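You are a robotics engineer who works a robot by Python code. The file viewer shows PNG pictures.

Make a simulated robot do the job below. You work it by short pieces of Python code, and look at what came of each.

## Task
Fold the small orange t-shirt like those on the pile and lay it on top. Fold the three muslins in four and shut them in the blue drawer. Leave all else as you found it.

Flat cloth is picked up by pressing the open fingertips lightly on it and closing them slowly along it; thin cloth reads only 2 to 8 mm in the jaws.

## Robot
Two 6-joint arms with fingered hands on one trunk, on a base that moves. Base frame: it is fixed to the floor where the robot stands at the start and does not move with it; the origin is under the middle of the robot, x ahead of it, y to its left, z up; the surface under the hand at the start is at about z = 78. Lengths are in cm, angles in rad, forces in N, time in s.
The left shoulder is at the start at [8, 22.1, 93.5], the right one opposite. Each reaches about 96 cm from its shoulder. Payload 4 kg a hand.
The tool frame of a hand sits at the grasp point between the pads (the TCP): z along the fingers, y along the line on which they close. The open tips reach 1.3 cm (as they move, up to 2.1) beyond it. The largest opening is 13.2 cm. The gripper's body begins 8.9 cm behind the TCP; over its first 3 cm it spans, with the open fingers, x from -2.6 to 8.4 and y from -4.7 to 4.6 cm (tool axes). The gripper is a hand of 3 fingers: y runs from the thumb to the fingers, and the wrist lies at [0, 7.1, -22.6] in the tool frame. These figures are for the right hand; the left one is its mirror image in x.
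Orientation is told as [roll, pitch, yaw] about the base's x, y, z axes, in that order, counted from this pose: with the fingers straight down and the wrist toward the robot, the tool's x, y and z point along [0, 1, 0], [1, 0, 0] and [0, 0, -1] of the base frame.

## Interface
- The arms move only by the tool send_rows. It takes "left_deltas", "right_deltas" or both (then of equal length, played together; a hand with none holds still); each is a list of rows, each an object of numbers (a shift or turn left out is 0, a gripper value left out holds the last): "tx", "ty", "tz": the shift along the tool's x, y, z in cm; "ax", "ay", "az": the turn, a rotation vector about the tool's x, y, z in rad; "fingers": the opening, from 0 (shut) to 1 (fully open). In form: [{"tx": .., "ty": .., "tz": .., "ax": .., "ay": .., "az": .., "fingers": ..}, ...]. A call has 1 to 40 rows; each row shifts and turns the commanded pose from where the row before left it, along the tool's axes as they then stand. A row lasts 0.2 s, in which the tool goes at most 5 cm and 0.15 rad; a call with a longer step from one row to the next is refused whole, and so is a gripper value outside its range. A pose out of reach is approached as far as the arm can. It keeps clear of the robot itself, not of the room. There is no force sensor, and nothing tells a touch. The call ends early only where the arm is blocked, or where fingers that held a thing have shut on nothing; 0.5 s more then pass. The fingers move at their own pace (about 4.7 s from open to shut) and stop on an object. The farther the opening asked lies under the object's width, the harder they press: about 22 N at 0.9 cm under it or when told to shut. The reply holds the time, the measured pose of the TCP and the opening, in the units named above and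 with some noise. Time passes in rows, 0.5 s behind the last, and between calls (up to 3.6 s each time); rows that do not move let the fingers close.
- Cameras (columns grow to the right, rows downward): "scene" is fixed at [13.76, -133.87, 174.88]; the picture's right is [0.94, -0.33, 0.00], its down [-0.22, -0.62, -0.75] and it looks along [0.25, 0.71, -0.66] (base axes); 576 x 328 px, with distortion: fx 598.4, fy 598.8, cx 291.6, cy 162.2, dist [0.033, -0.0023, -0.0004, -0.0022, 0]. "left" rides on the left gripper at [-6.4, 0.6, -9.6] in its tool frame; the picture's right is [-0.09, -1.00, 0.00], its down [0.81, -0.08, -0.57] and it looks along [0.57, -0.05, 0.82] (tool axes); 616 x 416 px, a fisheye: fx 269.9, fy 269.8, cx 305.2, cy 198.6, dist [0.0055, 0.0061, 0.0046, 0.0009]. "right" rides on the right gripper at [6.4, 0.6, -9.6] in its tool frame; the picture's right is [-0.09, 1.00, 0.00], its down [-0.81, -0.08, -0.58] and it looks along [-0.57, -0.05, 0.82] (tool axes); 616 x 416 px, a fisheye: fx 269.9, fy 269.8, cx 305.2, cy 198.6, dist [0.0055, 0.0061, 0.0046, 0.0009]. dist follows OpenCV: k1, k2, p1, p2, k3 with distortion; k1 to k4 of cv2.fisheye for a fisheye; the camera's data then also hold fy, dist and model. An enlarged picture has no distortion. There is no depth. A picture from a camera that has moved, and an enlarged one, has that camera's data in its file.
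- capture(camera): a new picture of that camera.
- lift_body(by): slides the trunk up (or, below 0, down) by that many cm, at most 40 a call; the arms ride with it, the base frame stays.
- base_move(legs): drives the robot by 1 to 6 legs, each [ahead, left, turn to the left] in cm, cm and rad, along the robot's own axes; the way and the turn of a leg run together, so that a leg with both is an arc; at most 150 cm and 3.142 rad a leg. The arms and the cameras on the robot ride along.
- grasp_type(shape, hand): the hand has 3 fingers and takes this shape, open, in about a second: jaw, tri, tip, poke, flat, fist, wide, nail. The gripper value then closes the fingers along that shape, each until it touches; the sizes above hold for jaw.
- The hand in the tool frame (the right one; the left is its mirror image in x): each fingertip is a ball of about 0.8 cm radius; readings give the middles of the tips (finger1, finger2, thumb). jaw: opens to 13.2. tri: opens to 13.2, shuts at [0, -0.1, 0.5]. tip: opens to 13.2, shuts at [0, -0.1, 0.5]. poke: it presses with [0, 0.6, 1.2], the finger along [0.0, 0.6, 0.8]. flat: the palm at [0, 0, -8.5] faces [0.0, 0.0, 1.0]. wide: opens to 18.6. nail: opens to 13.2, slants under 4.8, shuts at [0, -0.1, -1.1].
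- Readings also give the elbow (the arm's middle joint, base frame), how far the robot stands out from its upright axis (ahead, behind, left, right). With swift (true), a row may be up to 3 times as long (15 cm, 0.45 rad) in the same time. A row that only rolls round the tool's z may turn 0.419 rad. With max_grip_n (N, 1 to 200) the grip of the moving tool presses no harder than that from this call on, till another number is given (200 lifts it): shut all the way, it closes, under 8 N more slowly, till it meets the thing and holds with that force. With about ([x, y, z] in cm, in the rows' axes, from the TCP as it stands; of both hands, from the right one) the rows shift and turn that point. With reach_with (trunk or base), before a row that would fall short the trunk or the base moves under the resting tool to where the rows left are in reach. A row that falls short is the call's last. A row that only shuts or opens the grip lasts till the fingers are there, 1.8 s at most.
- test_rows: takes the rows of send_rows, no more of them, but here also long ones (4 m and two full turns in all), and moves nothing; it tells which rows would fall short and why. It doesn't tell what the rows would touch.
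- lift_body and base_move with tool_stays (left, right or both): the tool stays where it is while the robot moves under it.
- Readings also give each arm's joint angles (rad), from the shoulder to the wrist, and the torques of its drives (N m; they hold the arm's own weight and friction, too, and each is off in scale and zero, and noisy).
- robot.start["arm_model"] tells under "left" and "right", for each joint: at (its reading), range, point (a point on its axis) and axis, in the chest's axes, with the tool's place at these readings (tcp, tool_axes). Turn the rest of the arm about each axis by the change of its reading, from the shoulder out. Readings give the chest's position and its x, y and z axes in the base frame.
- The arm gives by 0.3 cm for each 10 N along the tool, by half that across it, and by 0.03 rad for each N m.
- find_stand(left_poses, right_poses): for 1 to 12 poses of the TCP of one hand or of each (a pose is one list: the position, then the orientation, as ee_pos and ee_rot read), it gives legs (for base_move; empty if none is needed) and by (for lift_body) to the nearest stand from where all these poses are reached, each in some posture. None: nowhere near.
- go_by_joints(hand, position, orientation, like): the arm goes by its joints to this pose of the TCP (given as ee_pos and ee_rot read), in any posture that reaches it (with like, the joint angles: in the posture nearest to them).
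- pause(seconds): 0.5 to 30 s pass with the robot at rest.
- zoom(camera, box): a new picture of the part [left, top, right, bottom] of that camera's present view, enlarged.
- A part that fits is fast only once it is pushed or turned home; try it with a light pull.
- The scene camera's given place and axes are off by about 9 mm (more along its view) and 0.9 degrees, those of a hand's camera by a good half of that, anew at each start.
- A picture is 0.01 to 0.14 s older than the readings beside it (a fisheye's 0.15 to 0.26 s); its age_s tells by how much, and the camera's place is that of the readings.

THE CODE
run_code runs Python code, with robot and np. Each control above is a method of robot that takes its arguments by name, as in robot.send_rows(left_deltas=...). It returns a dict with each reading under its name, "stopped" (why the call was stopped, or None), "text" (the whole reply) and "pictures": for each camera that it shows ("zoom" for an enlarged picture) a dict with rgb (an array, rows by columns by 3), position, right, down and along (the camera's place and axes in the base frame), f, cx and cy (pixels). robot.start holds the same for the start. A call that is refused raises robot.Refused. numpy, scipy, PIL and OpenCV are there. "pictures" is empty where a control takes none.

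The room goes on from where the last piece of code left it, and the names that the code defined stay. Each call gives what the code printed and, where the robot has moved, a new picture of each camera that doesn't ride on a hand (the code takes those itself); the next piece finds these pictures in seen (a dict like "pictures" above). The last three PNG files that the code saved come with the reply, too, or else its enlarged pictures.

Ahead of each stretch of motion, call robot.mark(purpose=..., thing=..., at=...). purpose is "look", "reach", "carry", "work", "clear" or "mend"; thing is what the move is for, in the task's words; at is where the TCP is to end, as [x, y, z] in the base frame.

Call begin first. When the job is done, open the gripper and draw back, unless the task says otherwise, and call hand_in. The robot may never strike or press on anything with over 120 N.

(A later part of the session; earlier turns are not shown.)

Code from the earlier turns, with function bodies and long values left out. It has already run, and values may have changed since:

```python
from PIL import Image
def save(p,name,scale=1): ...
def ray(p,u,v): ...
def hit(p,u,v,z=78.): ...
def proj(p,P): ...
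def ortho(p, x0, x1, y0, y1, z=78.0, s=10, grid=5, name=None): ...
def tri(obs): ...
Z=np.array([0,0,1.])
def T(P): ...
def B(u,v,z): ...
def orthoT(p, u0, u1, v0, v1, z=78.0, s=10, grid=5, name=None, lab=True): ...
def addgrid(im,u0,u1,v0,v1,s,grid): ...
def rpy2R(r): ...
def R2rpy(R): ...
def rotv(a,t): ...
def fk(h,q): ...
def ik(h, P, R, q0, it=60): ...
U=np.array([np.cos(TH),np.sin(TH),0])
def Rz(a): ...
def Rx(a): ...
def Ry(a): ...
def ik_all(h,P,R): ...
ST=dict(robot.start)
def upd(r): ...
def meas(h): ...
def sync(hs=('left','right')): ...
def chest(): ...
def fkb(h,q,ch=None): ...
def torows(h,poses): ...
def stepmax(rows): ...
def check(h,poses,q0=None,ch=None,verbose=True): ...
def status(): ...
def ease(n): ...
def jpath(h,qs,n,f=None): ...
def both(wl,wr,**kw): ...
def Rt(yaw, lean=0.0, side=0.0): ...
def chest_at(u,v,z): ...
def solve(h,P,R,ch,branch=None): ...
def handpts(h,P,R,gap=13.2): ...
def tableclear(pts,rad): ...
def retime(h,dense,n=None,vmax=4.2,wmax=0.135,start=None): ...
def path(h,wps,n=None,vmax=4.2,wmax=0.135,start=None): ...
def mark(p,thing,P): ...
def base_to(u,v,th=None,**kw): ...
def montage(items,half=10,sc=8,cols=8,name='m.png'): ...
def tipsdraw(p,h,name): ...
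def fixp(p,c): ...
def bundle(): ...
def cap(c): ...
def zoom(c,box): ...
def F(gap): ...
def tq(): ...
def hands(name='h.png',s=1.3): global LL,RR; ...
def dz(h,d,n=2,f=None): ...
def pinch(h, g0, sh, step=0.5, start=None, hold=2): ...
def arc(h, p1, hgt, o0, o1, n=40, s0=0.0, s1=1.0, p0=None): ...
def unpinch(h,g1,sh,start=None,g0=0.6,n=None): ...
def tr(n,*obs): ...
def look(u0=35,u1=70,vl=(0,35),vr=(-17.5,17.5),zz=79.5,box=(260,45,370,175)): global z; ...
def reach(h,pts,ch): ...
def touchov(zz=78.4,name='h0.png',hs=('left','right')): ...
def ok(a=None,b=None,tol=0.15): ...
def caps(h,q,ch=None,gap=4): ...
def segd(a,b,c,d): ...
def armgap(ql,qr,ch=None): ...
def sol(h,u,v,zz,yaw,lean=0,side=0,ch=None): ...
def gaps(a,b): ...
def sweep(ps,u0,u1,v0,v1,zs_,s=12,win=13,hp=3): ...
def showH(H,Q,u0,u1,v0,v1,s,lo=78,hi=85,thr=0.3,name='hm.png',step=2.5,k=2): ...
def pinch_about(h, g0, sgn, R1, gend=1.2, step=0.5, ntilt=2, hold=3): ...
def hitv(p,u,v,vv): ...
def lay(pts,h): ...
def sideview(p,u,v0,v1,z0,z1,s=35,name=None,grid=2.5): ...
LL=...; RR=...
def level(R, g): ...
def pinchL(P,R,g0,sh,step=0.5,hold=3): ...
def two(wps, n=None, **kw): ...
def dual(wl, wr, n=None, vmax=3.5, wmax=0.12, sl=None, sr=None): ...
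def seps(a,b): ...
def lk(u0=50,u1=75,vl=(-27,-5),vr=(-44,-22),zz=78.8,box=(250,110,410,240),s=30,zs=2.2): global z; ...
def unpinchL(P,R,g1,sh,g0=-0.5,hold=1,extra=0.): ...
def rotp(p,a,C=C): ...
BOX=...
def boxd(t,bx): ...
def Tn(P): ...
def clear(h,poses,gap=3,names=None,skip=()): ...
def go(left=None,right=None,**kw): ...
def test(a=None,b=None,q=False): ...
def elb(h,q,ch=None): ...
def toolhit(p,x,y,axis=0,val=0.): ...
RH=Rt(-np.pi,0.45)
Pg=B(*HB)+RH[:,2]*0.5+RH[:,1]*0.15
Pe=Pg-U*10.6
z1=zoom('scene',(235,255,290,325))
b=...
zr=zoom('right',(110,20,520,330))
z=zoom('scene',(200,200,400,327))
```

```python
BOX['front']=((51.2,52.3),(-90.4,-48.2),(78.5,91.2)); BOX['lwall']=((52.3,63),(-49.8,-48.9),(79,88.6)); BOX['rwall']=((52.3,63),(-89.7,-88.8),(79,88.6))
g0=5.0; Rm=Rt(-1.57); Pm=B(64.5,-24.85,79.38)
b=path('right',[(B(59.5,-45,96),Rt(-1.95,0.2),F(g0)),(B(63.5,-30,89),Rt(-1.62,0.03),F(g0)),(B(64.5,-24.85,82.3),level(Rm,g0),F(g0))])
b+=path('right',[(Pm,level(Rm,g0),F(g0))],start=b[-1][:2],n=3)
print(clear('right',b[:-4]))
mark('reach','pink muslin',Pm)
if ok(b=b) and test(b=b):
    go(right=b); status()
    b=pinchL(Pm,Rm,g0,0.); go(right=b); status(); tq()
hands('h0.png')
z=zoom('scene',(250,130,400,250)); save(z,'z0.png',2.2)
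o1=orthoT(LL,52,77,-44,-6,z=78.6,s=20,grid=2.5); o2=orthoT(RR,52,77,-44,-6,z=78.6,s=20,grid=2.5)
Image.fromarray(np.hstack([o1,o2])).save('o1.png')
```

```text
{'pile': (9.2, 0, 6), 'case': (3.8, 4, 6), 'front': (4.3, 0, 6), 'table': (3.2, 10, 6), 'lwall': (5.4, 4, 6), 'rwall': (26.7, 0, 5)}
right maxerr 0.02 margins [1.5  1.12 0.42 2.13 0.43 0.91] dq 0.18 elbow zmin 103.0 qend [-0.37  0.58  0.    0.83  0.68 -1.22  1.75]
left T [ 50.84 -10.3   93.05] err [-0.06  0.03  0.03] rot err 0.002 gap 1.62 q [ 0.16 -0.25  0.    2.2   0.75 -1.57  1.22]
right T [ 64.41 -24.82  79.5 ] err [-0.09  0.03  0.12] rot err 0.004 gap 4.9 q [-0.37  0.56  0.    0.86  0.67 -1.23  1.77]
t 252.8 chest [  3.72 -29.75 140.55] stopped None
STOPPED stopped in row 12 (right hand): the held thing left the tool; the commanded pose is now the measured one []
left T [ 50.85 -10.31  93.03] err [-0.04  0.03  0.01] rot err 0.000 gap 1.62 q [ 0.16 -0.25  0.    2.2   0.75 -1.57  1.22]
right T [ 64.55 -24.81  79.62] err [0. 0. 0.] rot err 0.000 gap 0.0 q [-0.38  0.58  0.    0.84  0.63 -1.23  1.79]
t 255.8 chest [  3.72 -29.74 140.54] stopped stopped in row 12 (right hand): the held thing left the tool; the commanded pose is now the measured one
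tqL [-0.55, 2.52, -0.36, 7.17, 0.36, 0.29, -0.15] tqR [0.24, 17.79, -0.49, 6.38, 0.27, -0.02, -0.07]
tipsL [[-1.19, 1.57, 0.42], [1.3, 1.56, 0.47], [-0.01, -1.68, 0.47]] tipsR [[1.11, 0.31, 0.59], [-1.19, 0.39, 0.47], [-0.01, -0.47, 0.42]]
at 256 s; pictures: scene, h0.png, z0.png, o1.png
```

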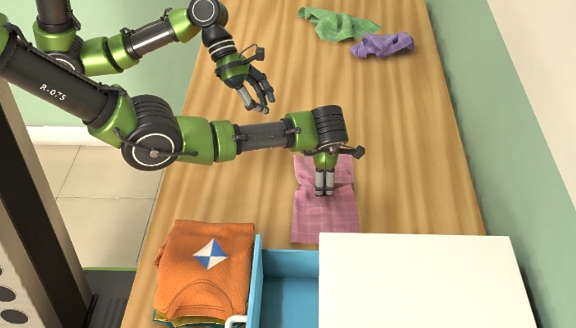

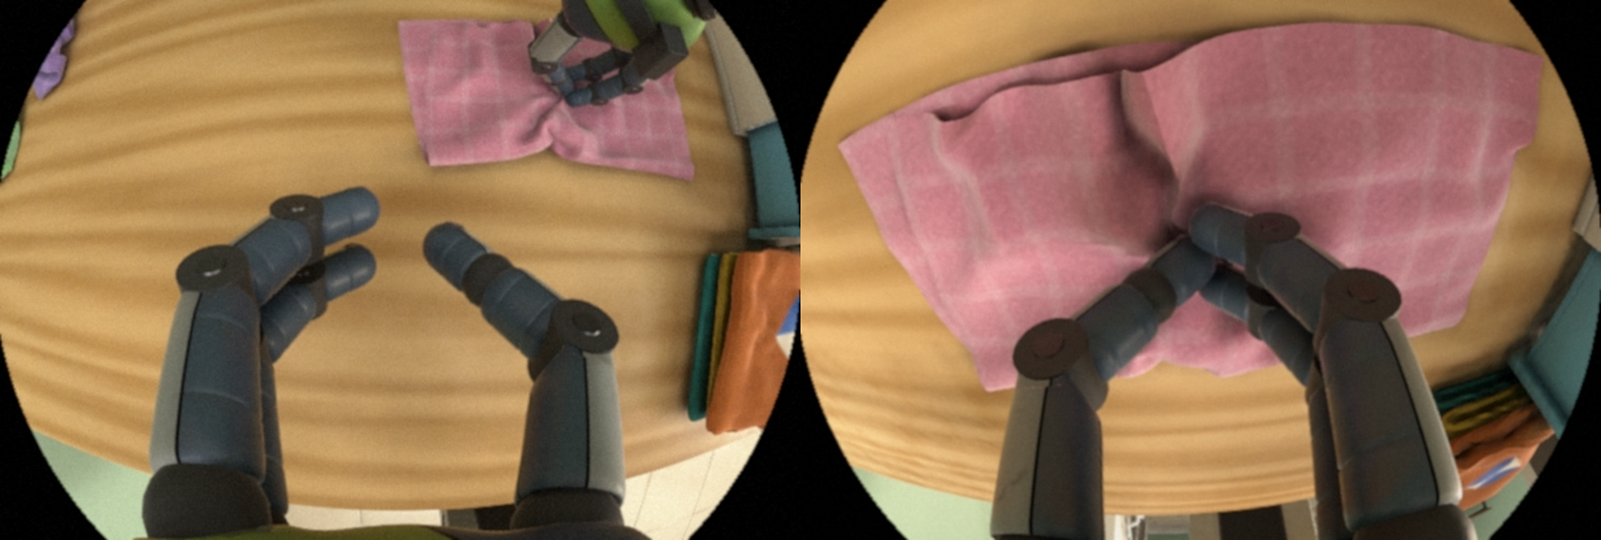

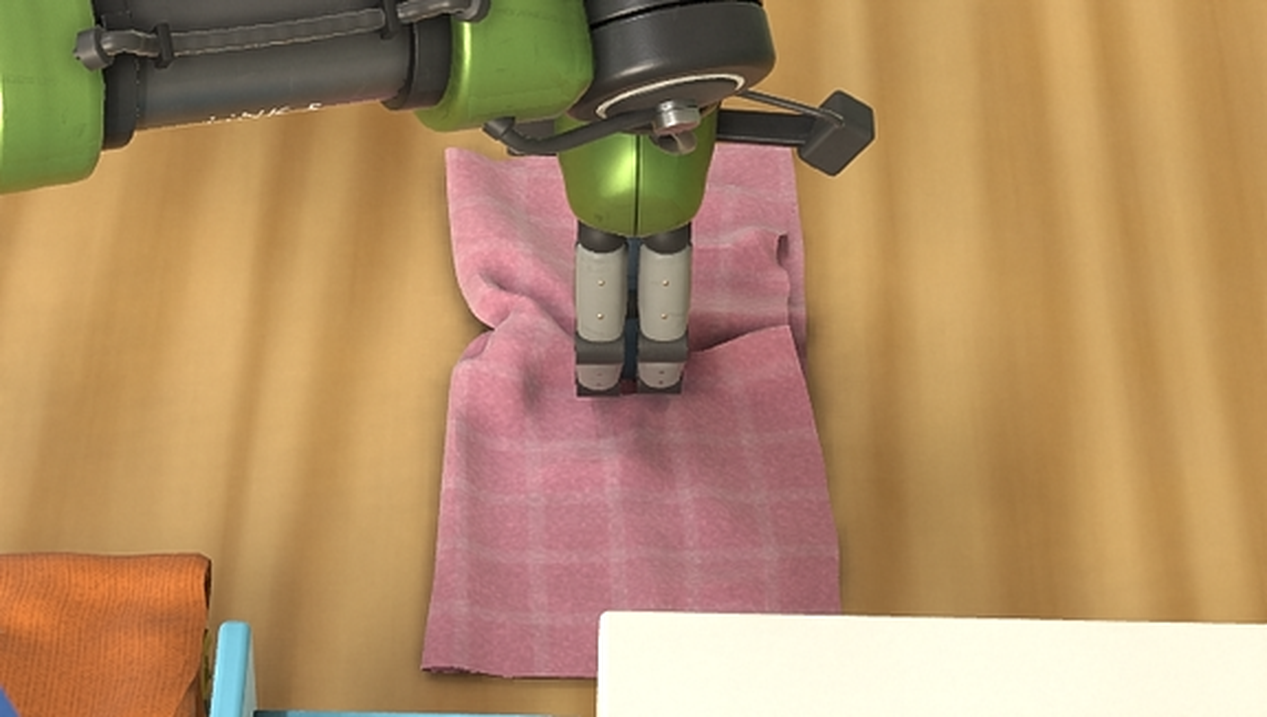

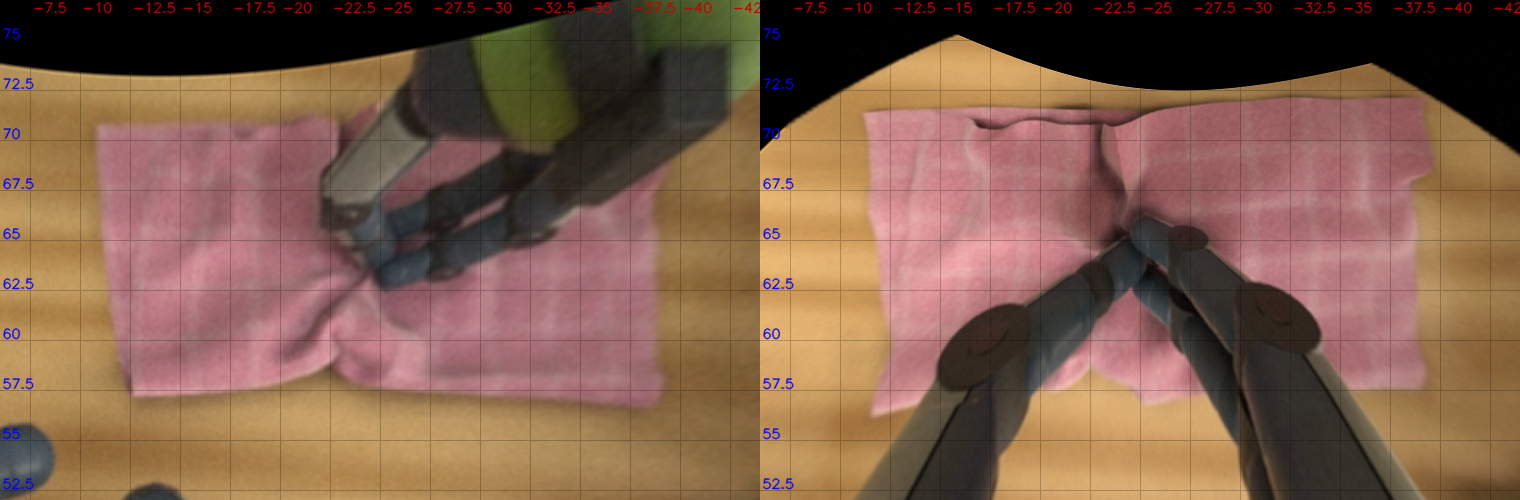

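```python
zr=zoom('right',(240,110,380,250)); zl=zoom('left',(390,20,500,130)); zs=zoom('scene',(305,170,350,215))
save(np.hstack([zr['rgb'],zl['rgb']]),'zr.png',1.3); save(zs,'zs.png',2)
print(ST['text'])
```

```text
time_s: 255.8
left_ee_pos: [43.74, -27.91, 93.03]
left_ee_rot: [-0.593, -0.072, 1.103]
left_finger_gap: 1.62
left_shape: jaw
left_fingertips: [[-1.19, 1.57, 0.42], [1.3, 1.56, 0.47], [-0.01, -1.68, 0.47]]
left_joint angles: [0.157, -0.251, 0.0, 2.197, 0.754, -1.573, 1.223]
left_joint torques: [-0.55, 2.52, -0.36, 7.17, 0.36, 0.29, -0.15]
left_elbow: [2.3, -10.1, 103.3]
right_ee_pos: [51.3, -46.37, 79.62]
right_ee_rot: [-0.004, -0.054, -1.934]
right_finger_gap: 0.0
right_shape: jaw
right_fingertips: [[1.11, 0.31, 0.59], [-1.19, 0.39, 0.47], [-0.01, -0.47, 0.42]]
right_joint angles: [-0.38, 0.581, 0.0, 0.845, 0.634, -1.232, 1.791]
right_joint torques: [0.24, 17.79, -0.49, 6.38, 0.27, -0.02, -0.07]
right_elbow: [15.8, -52.2, 111.3]
right joints allow a turn about the tool's z of: [0.873, -0.524]
trunk travel left (down, up): [-65.8, 18.2]
robot x, y, heading: [-7.69, -29.12, -0.37]
stands out: [70.0, 29.0, 32.0, 31.0]
chest position: [-7.23, -29.09, 140.54]
chest axes: [[0.933, -0.3599, -0.0021], [0.3599, 0.933, -0.0006], [0.0022, -0.0002, 1.0]]
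stopped in row 12 (right hand): the held thing left the tool; the commanded pose is now the measured one
at 256 s; pictures: zr.png, zs.png
```

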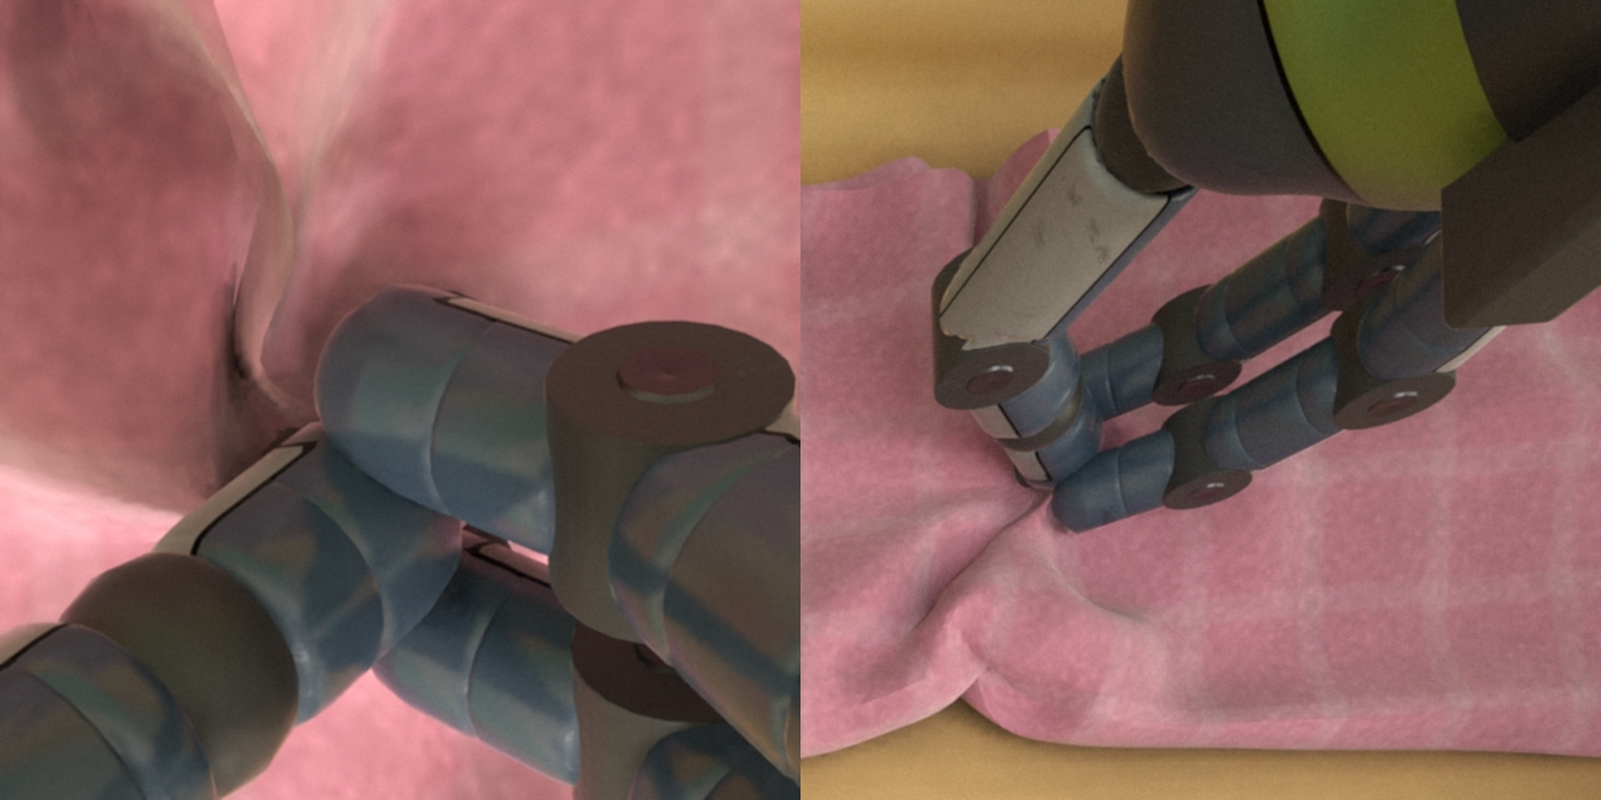

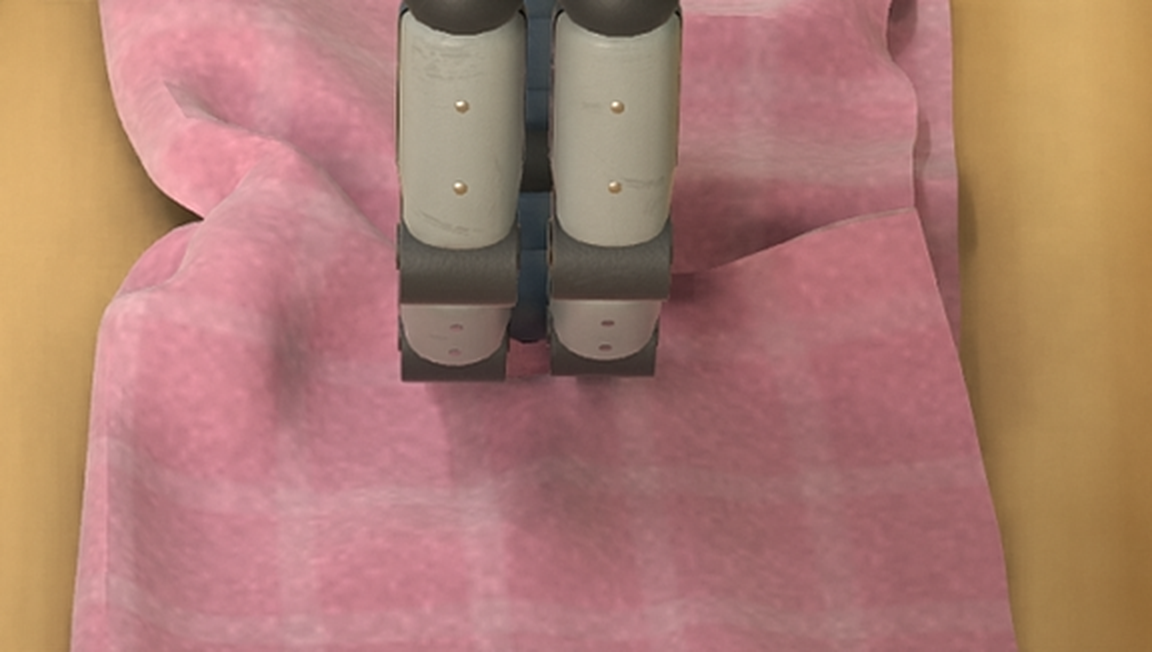

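```python
g0=6.0; Pm=B(64.6,-24.9,79.12)
mark('mend','pink muslin',Pm)
b=[(B(64.55,-24.85,80.6),level(Rm,2),0.),(B(64.55,-24.85,81.5),level(Rm,3),F(g0))]+[(B(64.6,-24.9,81.5),level(Rm,g0),F(g0))]
go(right=b); status()
hands('h0.png')
o1=orthoT(LL,52,77,-44,-6,z=78.6,s=20,grid=2.5); o2=orthoT(RR,52,77,-44,-6,z=78.6,s=20,grid=2.5)
Image.fromarray(np.hstack([o1,o2])).save('o1.png'); tq()
```

```text
left T [ 50.84 -10.3   93.05] err [-0.06  0.03  0.03] rot err 0.000 gap 1.62 q [ 0.16 -0.25  0.    2.2   0.75 -1.57  1.22]
right T [ 64.54 -24.91  81.42] err [-0.06 -0.01 -0.08] rot err 0.003 gap 5.9 q [-0.36  0.55  0.    0.95  0.66 -1.28  1.81]
t 257.2 chest [  3.72 -29.75 140.54] stopped None
tqL [-0.9, 2.35, -1.08, 7.32, 0.33, 0.49, -0.12] tqR [0.54, 19.51, -0.26, 7.0, 0.37, 0.09, -0.09]
tipsL [[-1.19, 1.57, 0.42], [1.3, 1.56, 0.47], [-0.01, -1.68, 0.47]] tipsR [[1.18, 3.74, 0.56], [-1.21, 3.69, 0.51], [-0.05, -3.95, 0.45]]
at 257 s; pictures: scene, h0.png, o1.png
```

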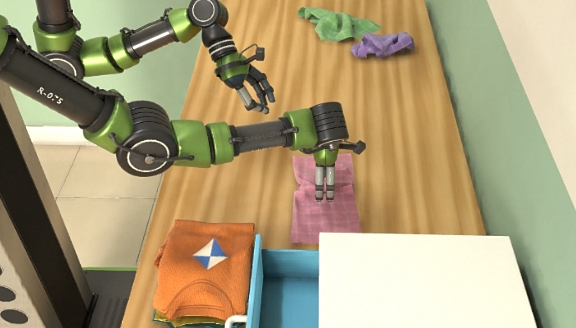

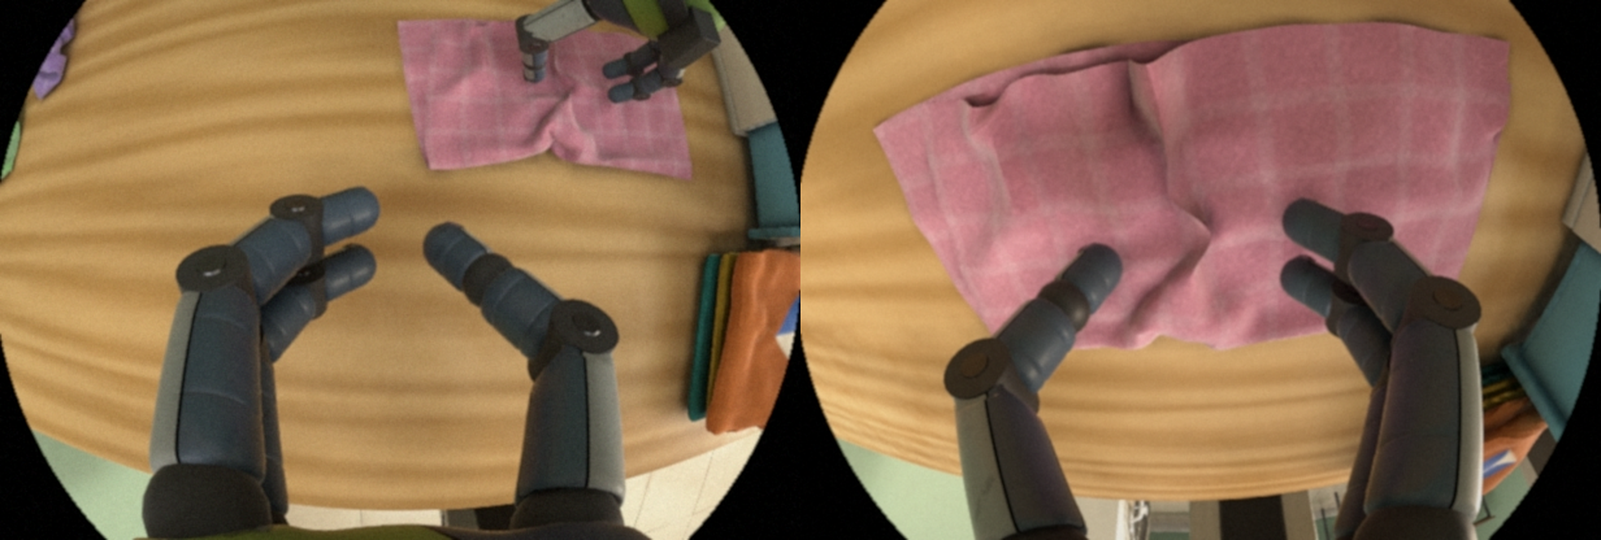

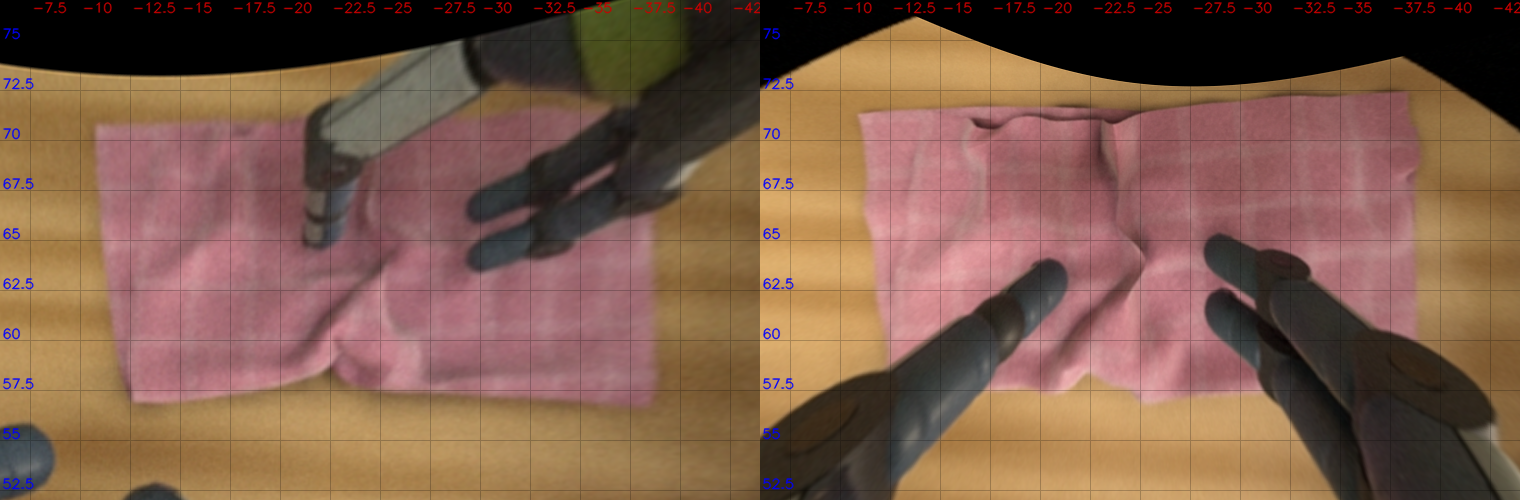

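```python
Pm=B(64.6,-24.95,79.12)
b=path('right',[(Pm,level(Rm,g0),F(g0))],n=3)
full=pinchL(Pm,Rm,g0,0.)
go(right=b+full[:6]); status(); tq()
hands('h0.png')
o1=orthoT(LL,52,77,-44,-6,z=78.6,s=20,grid=2.5); o2=orthoT(RR,52,77,-44,-6,z=78.6,s=20,grid=2.5)
Image.fromarray(np.hstack([o1,o2])).save('o1.png')
z=zoom('scene',(280,140,380,245)); save(z,'z0.png',2.2)
```

```text
left T [ 50.8  -10.33  93.07] err [-0.1   0.    0.05] rot err 0.002 gap 1.62 q [ 0.16 -0.25  0.    2.2   0.75 -1.57  1.22]
right T [ 64.69 -24.93  79.43] err [0.09 0.02 0.31] rot err 0.004 gap 2.98 q [-0.37  0.58  0.    0.84  0.67 -1.22  1.76]
t 259.6 chest [  3.59 -29.78 140.55] stopped None
tqL [-0.32, 3.13, -0.48, 6.76, 0.38, 0.39, -0.17] tqR [-0.03, 15.15, 0.03, 4.46, 0.02, 0.08, -0.08]
tipsL [[-1.19, 1.57, 0.42], [1.3, 1.56, 0.47], [-0.01, -1.68, 0.47]] tipsR [[1.18, 2.44, 0.57], [-1.15, 2.38, 0.68], [-0.09, -2.45, 0.38]]
at 260 s; pictures: scene, h0.png, o1.png, z0.png
```

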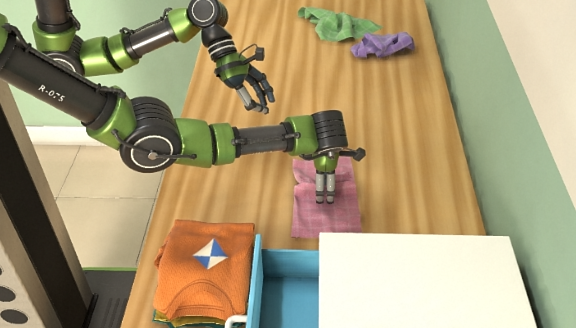

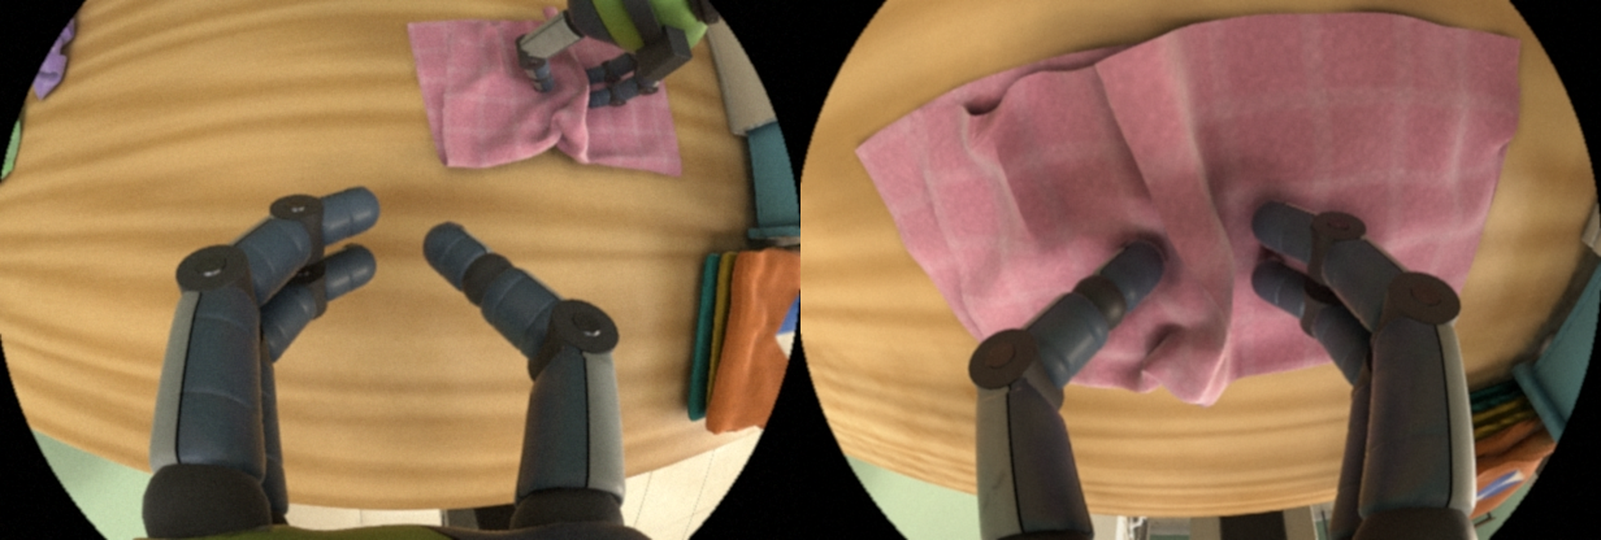

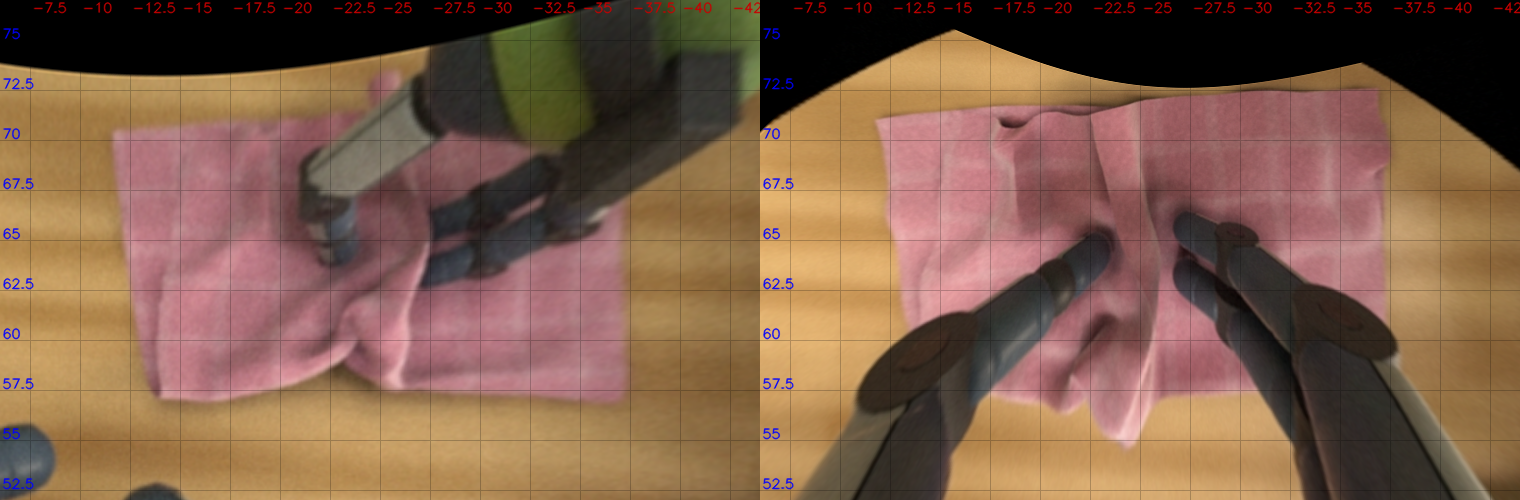

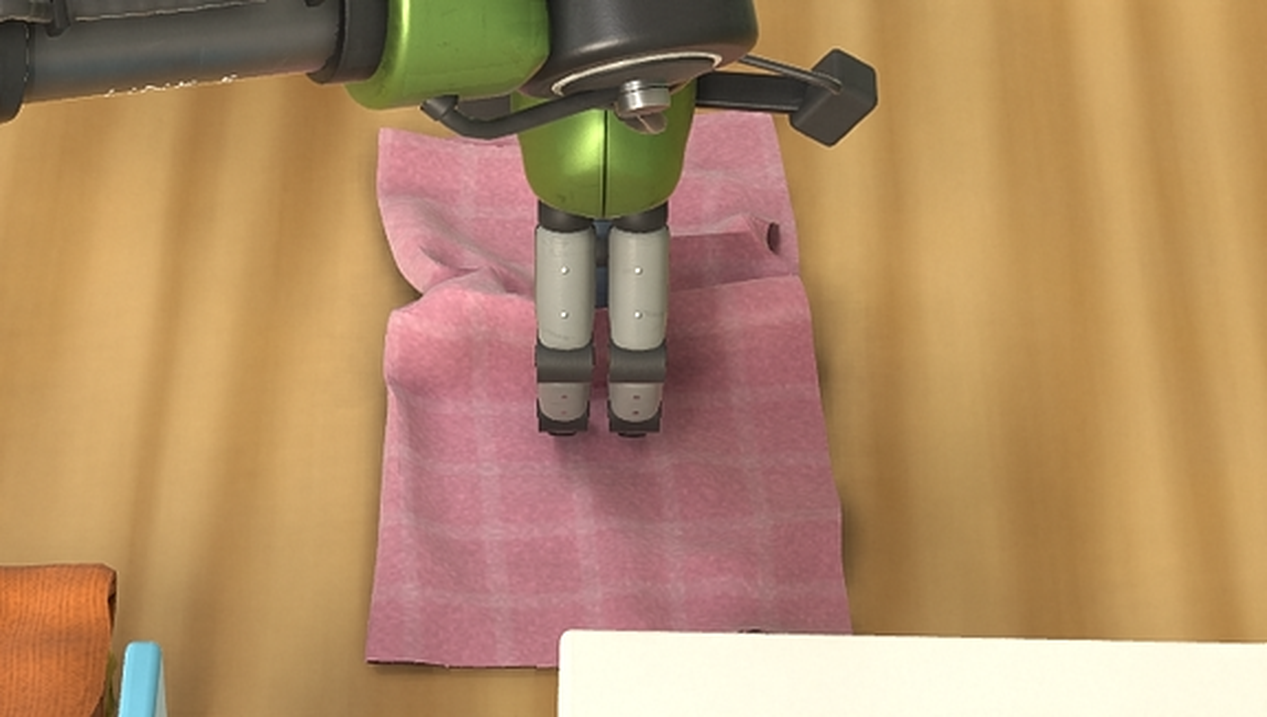

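```python
go(right=full[6:]); status(); tq()
if ST['right_finger_gap']>0.3:
    mark('work','pink muslin',Pm+Z*7)
    go(right=path('right',[(Pm+Z*7,Rm)],vmax=2)); status()
hands('h0.png')
z=zoom('scene',(280,120,380,245)); save(z,'z0.png',2.2)
zl=zoom('left',(290,5,560,200)); save(zl,'zl.png',1.5)
```

```text
left T [ 50.83 -10.3   93.06] err [-0.06  0.03  0.04] rot err 0.002 gap 1.62 q [ 0.16 -0.25  0.    2.2   0.75 -1.57  1.22]
right T [ 64.62 -24.89  79.19] err [0.02 0.06 0.07] rot err 0.003 gap 1.17 q [-0.38  0.59  0.    0.82  0.64 -1.22  1.78]
t 261.6 chest [  3.68 -29.76 140.55] stopped None
tqL [-0.79, 2.45, -0.75, 7.16, 0.33, 0.32, -0.17] tqR [-0.55, 17.29, -0.21, 5.55, 0.25, 0.04, -0.07]
tipsL [[-1.19, 1.57, 0.42], [1.3, 1.56, 0.47], [-0.01, -1.68, 0.47]] tipsR [[1.16, 0.77, 0.39], [-1.24, 0.83, 0.25], [0.0, -0.51, -0.15]]
left T [ 50.84 -10.3   93.05] err [-0.06  0.03  0.03] rot err 0.000 gap 1.62 q [ 0.16 -0.25  0.    2.2   0.75 -1.57  1.22]
right T [ 64.56 -24.98  86.06] err [-0.04 -0.03 -0.06] rot err 0.003 gap 0.71 q [-0.36  0.52  0.    1.12  0.66 -1.4   1.89]
t 263.2 chest [  3.72 -29.75 140.54] stopped None
at 263 s; pictures: scene, h0.png, z0.png, zl.png
```

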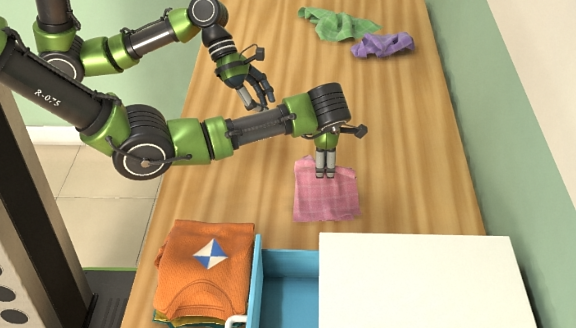

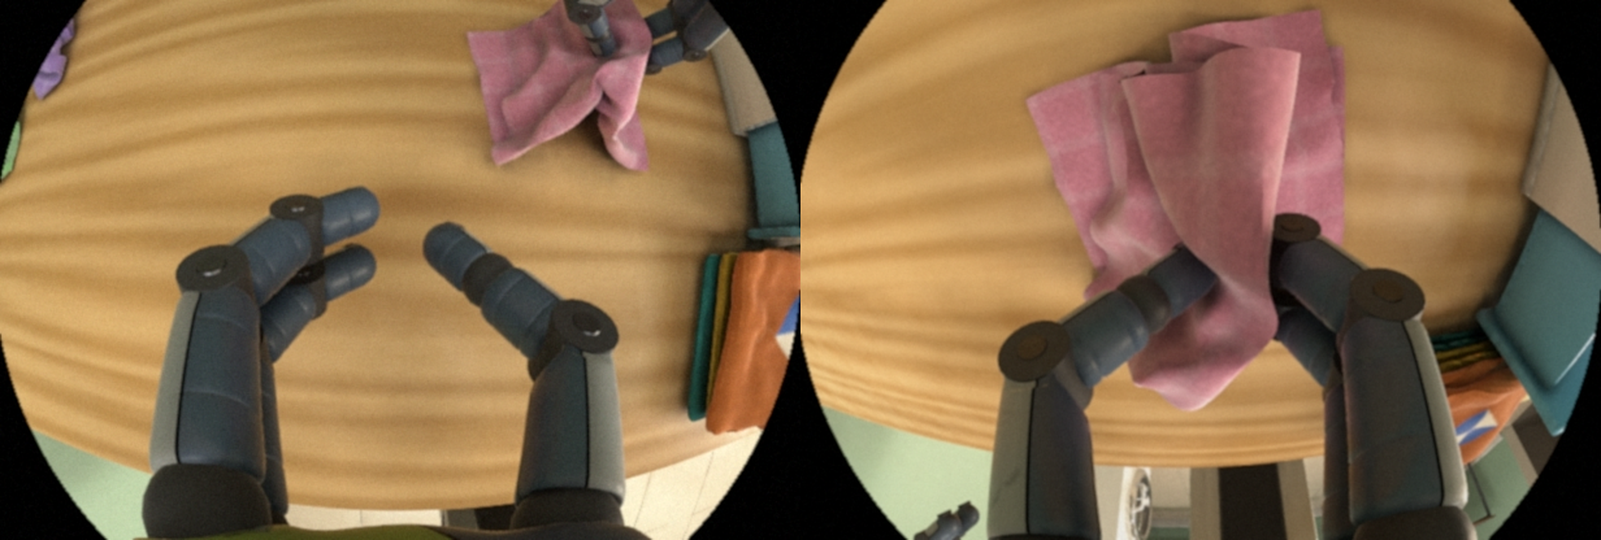

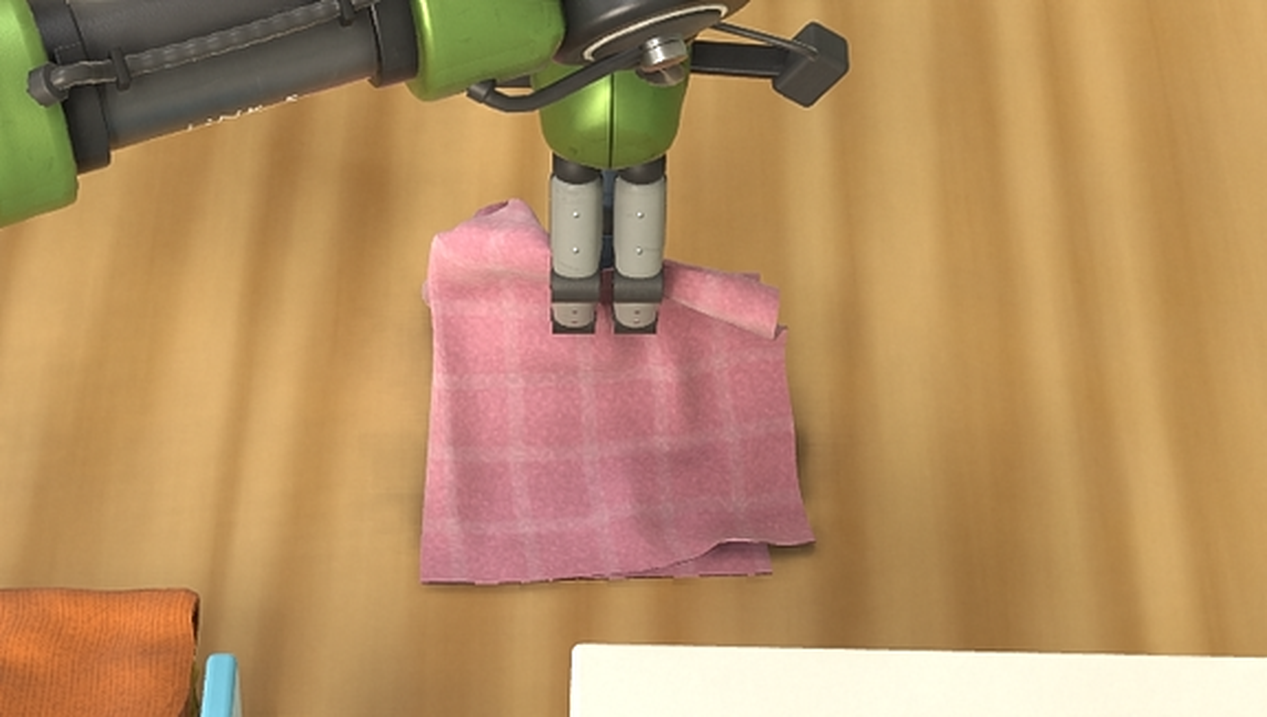

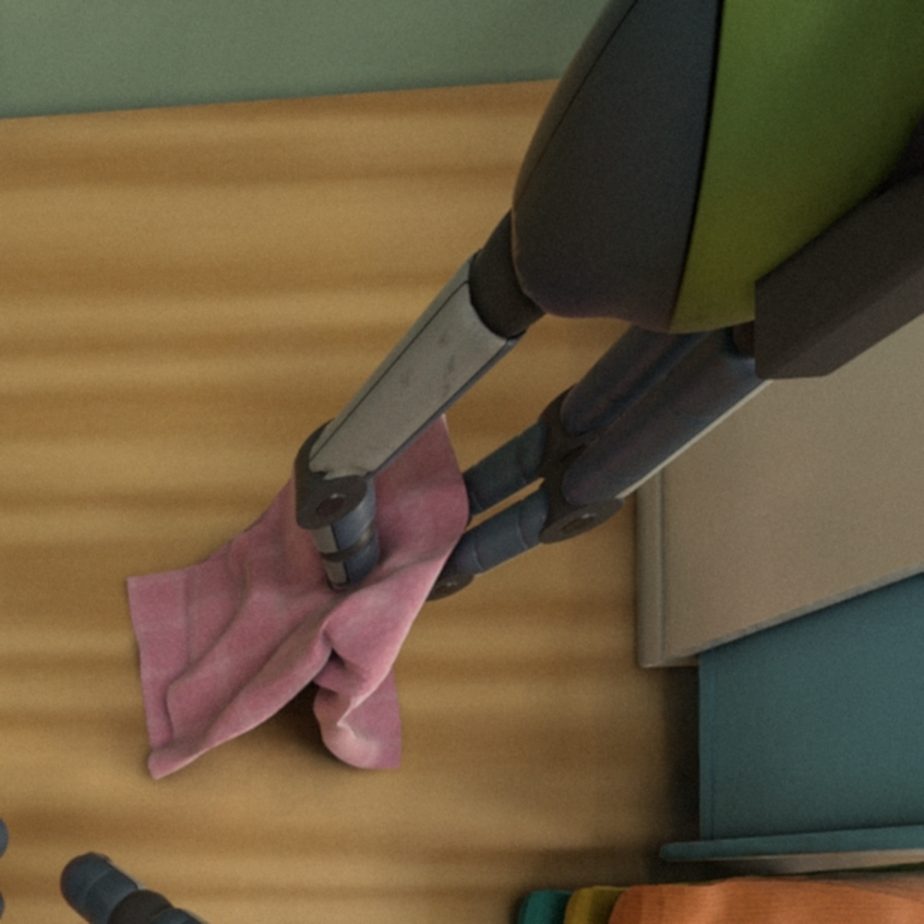

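```python
Ph=B(62.5,-27,94)
mark('work','pink muslin',Ph)
b=path('right',[(B(64.4,-25.0,90.5),Rm),(Ph,Rm)],vmax=2.2)
if ok(b=b): go(right=b); status(); tq()
hands('h0.png')
z=zoom('scene',(270,100,380,235)); save(z,'z0.png',2.2)
zl=zoom('left',(400,5,590,170)); save(zl,'zl.png',1.5)
```

```text
right maxerr 0.01 margins [1.51 1.63 1.09 2.2  0.38 0.97] dq 0.08 elbow zmin 109.0 qend [-0.33  0.47  0.    1.43  0.66 -1.62  2.04]
left T [ 50.83 -10.31  93.06] err [-0.06  0.02  0.04] rot err 0.002 gap 1.62 q [ 0.16 -0.25  0.    2.2   0.75 -1.57  1.22]
right T [ 62.51 -27.03  93.94] err [ 0.01 -0.03 -0.06] rot err 0.004 gap 0.71 q [-0.34  0.47  0.    1.44  0.65 -1.62  2.04]
t 264.9 chest [  3.69 -29.76 140.54] stopped None
tqL [-0.54, 3.28, -0.9, 6.93, 0.32, 0.34, -0.11] tqR [0.96, 17.23, -0.07, 7.2, 0.37, 0.21, -0.06]
tipsL [[-1.19, 1.57, 0.42], [1.3, 1.56, 0.47], [-0.01, -1.68, 0.47]] tipsR [[1.15, 0.82, 0.39], [-1.15, 0.81, 0.4], [0.1, -0.42, 0.01]]
at 266 s; pictures: scene, h0.png, z0.png, zl.png
```

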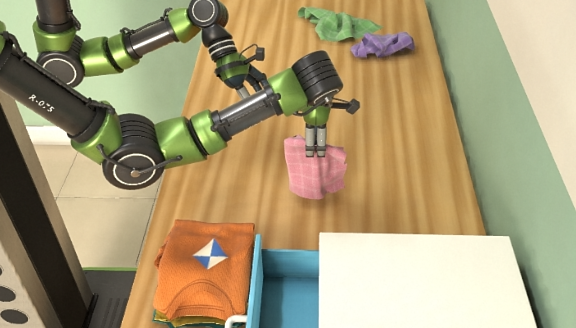

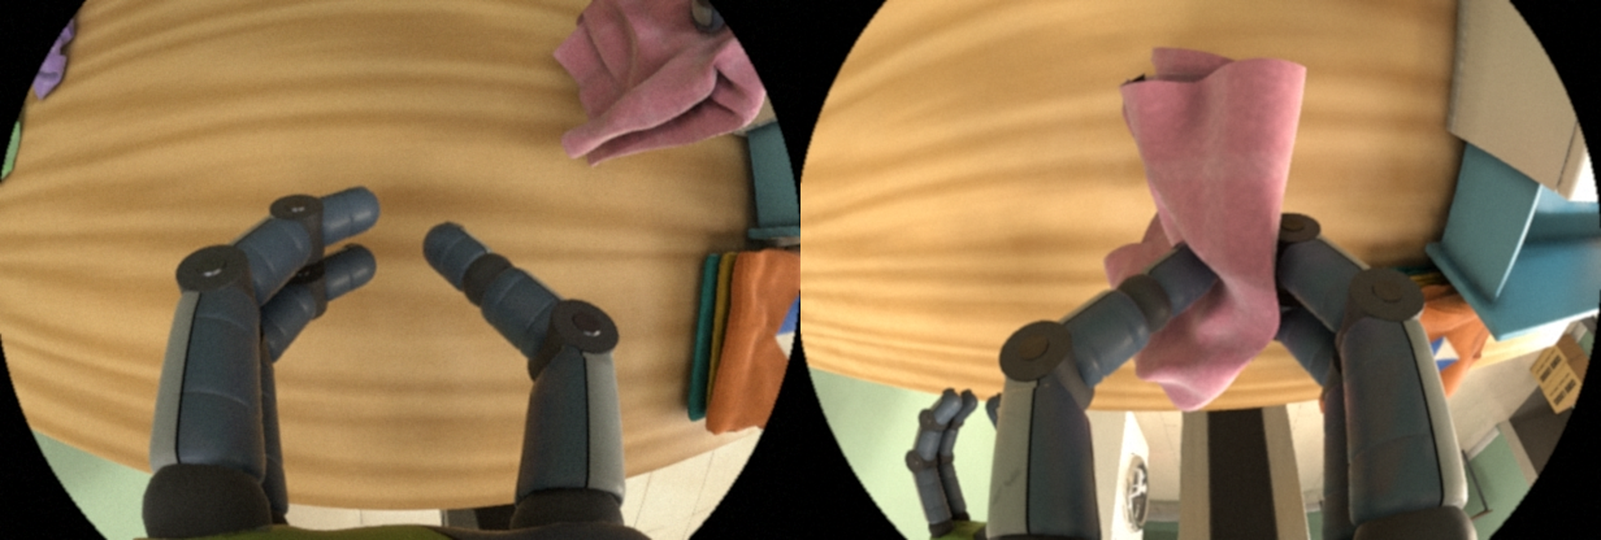

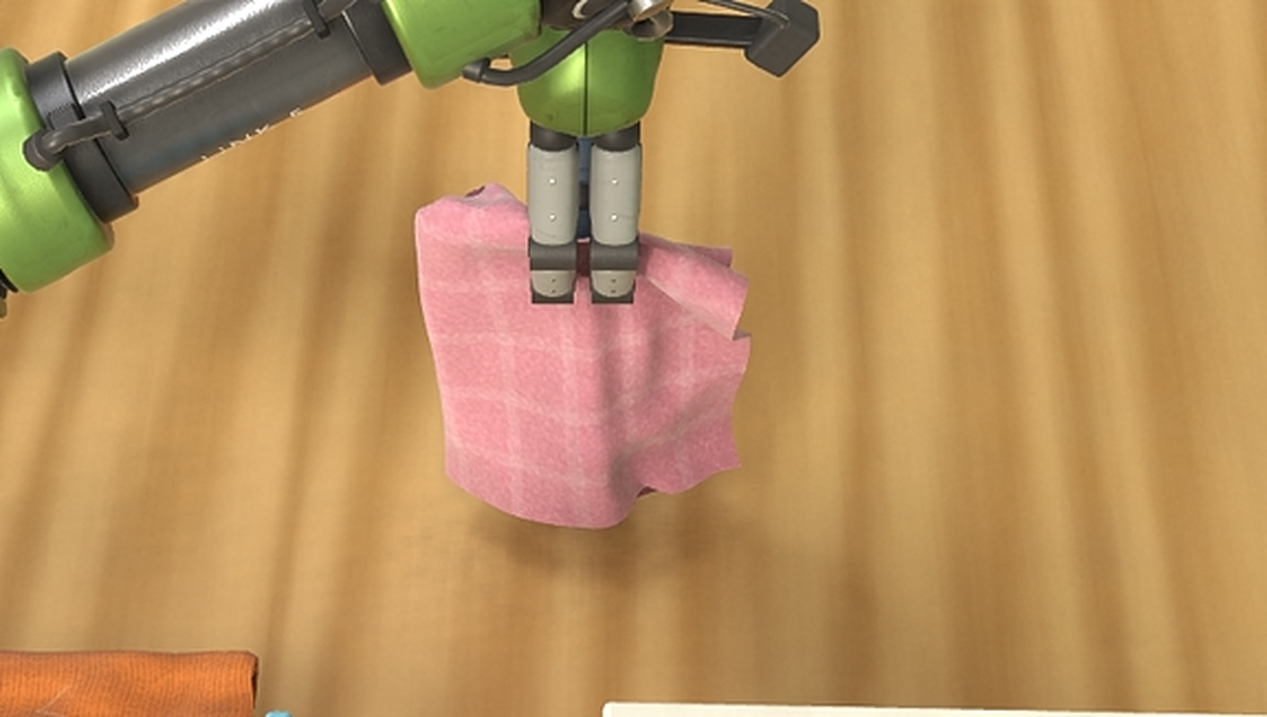

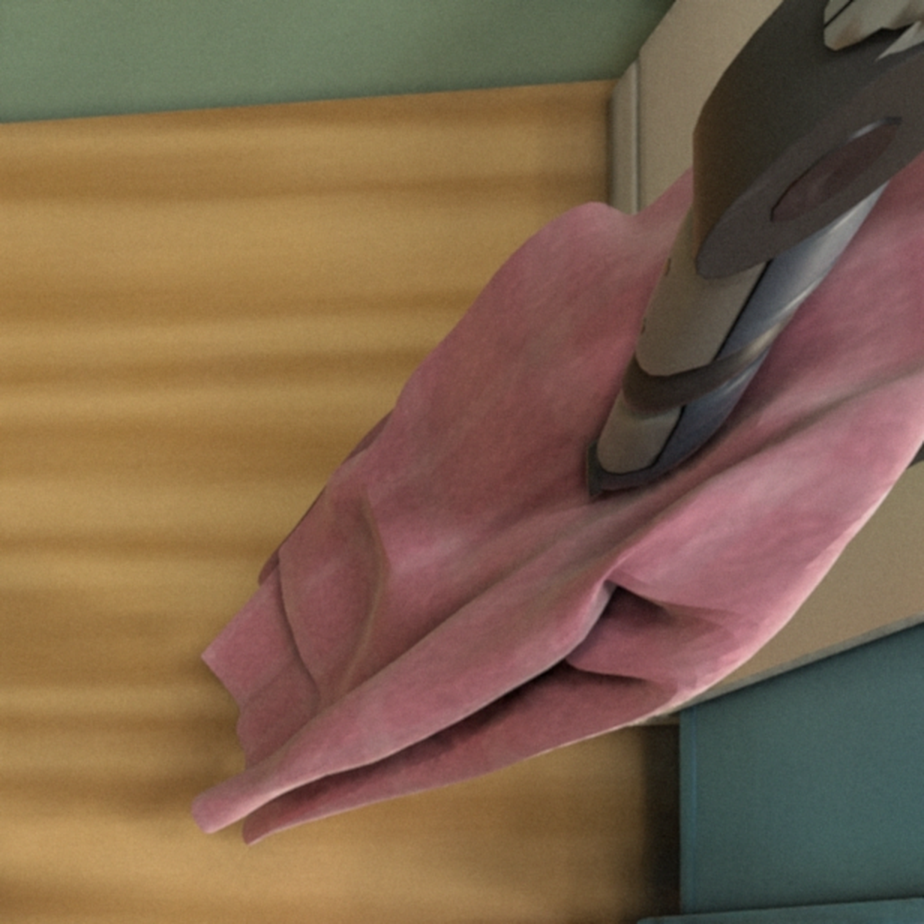

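```python
P,R=meas('right')
def rel(t): return np.round(np.array(t)-T(P),1)
print(rel(tr('near bottom R half',(z,447/2.2,478/2.2),(zl,248/1.5,843/1.5))))
print(rel(tr('near bottom L half',(RR,(1107-801)/1.3,262/1.3),(zl,203/1.5,826/1.5))))
print(rel(tr('far bottom',(z,740/2.2,465/2.2),(RR,(1155-801)/1.3,48/1.3))))
print(rel(tr('far bottom b',(z,740/2.2,465/2.2),(zl,260/1.5,583/1.5))))
print(rel(tr('far bottom L',(RR,(1155-801)/1.3,48/1.3),(zl,202/1.5,656/1.5))))
print(rel(tr('far top',(z,737/2.2,338/2.2),(RR,(1305-801)/1.3,67/1.3))))
print(rel(tr('far top2',(z,731/2.2,248/2.2),(RR,(1122-801)/1.3,87/1.3))))
print(rel(tr('near top',(z,418/2.2,215/2.2),(RR,(1195-801)/1.3,408/1.3))))
print(rel(hitv(z,600/2.2,527/2.2,-28.5)))
```

```text
near bottom R half [ 56.63 -25.7   80.52] [0.1 0.1]
[ -5.9   1.3 -13.4]
near bottom L half [ 56.52 -20.7   85.  ] [0.39 0.39]
[-6.   6.3 -8.9]
far bottom [ 69.2  -24.91  80.72] [0.06 0.06]
[  6.7   2.1 -13.2]
far bottom b [ 68.99 -25.93  81.67] [0.09 0.09]
[  6.5   1.1 -12.3]
far bottom L [ 68.79 -24.99  77.34] [0.65 0.65]
[  6.3   2.  -16.6]
far top [ 68.39 -30.41  93.01] [0.12 0.12]
[ 5.9 -3.4 -0.9]
far top2 [ 68.26 -25.23  93.13] [0.05 0.05]
[ 5.8  1.8 -0.8]
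near top [ 55.88 -26.08  95.31] [0.1 0.1]
[-6.6  1.   1.4]
[  0.7  -1.5 -13.4]
at 266 s; pictures: none, as the robot has not moved
```

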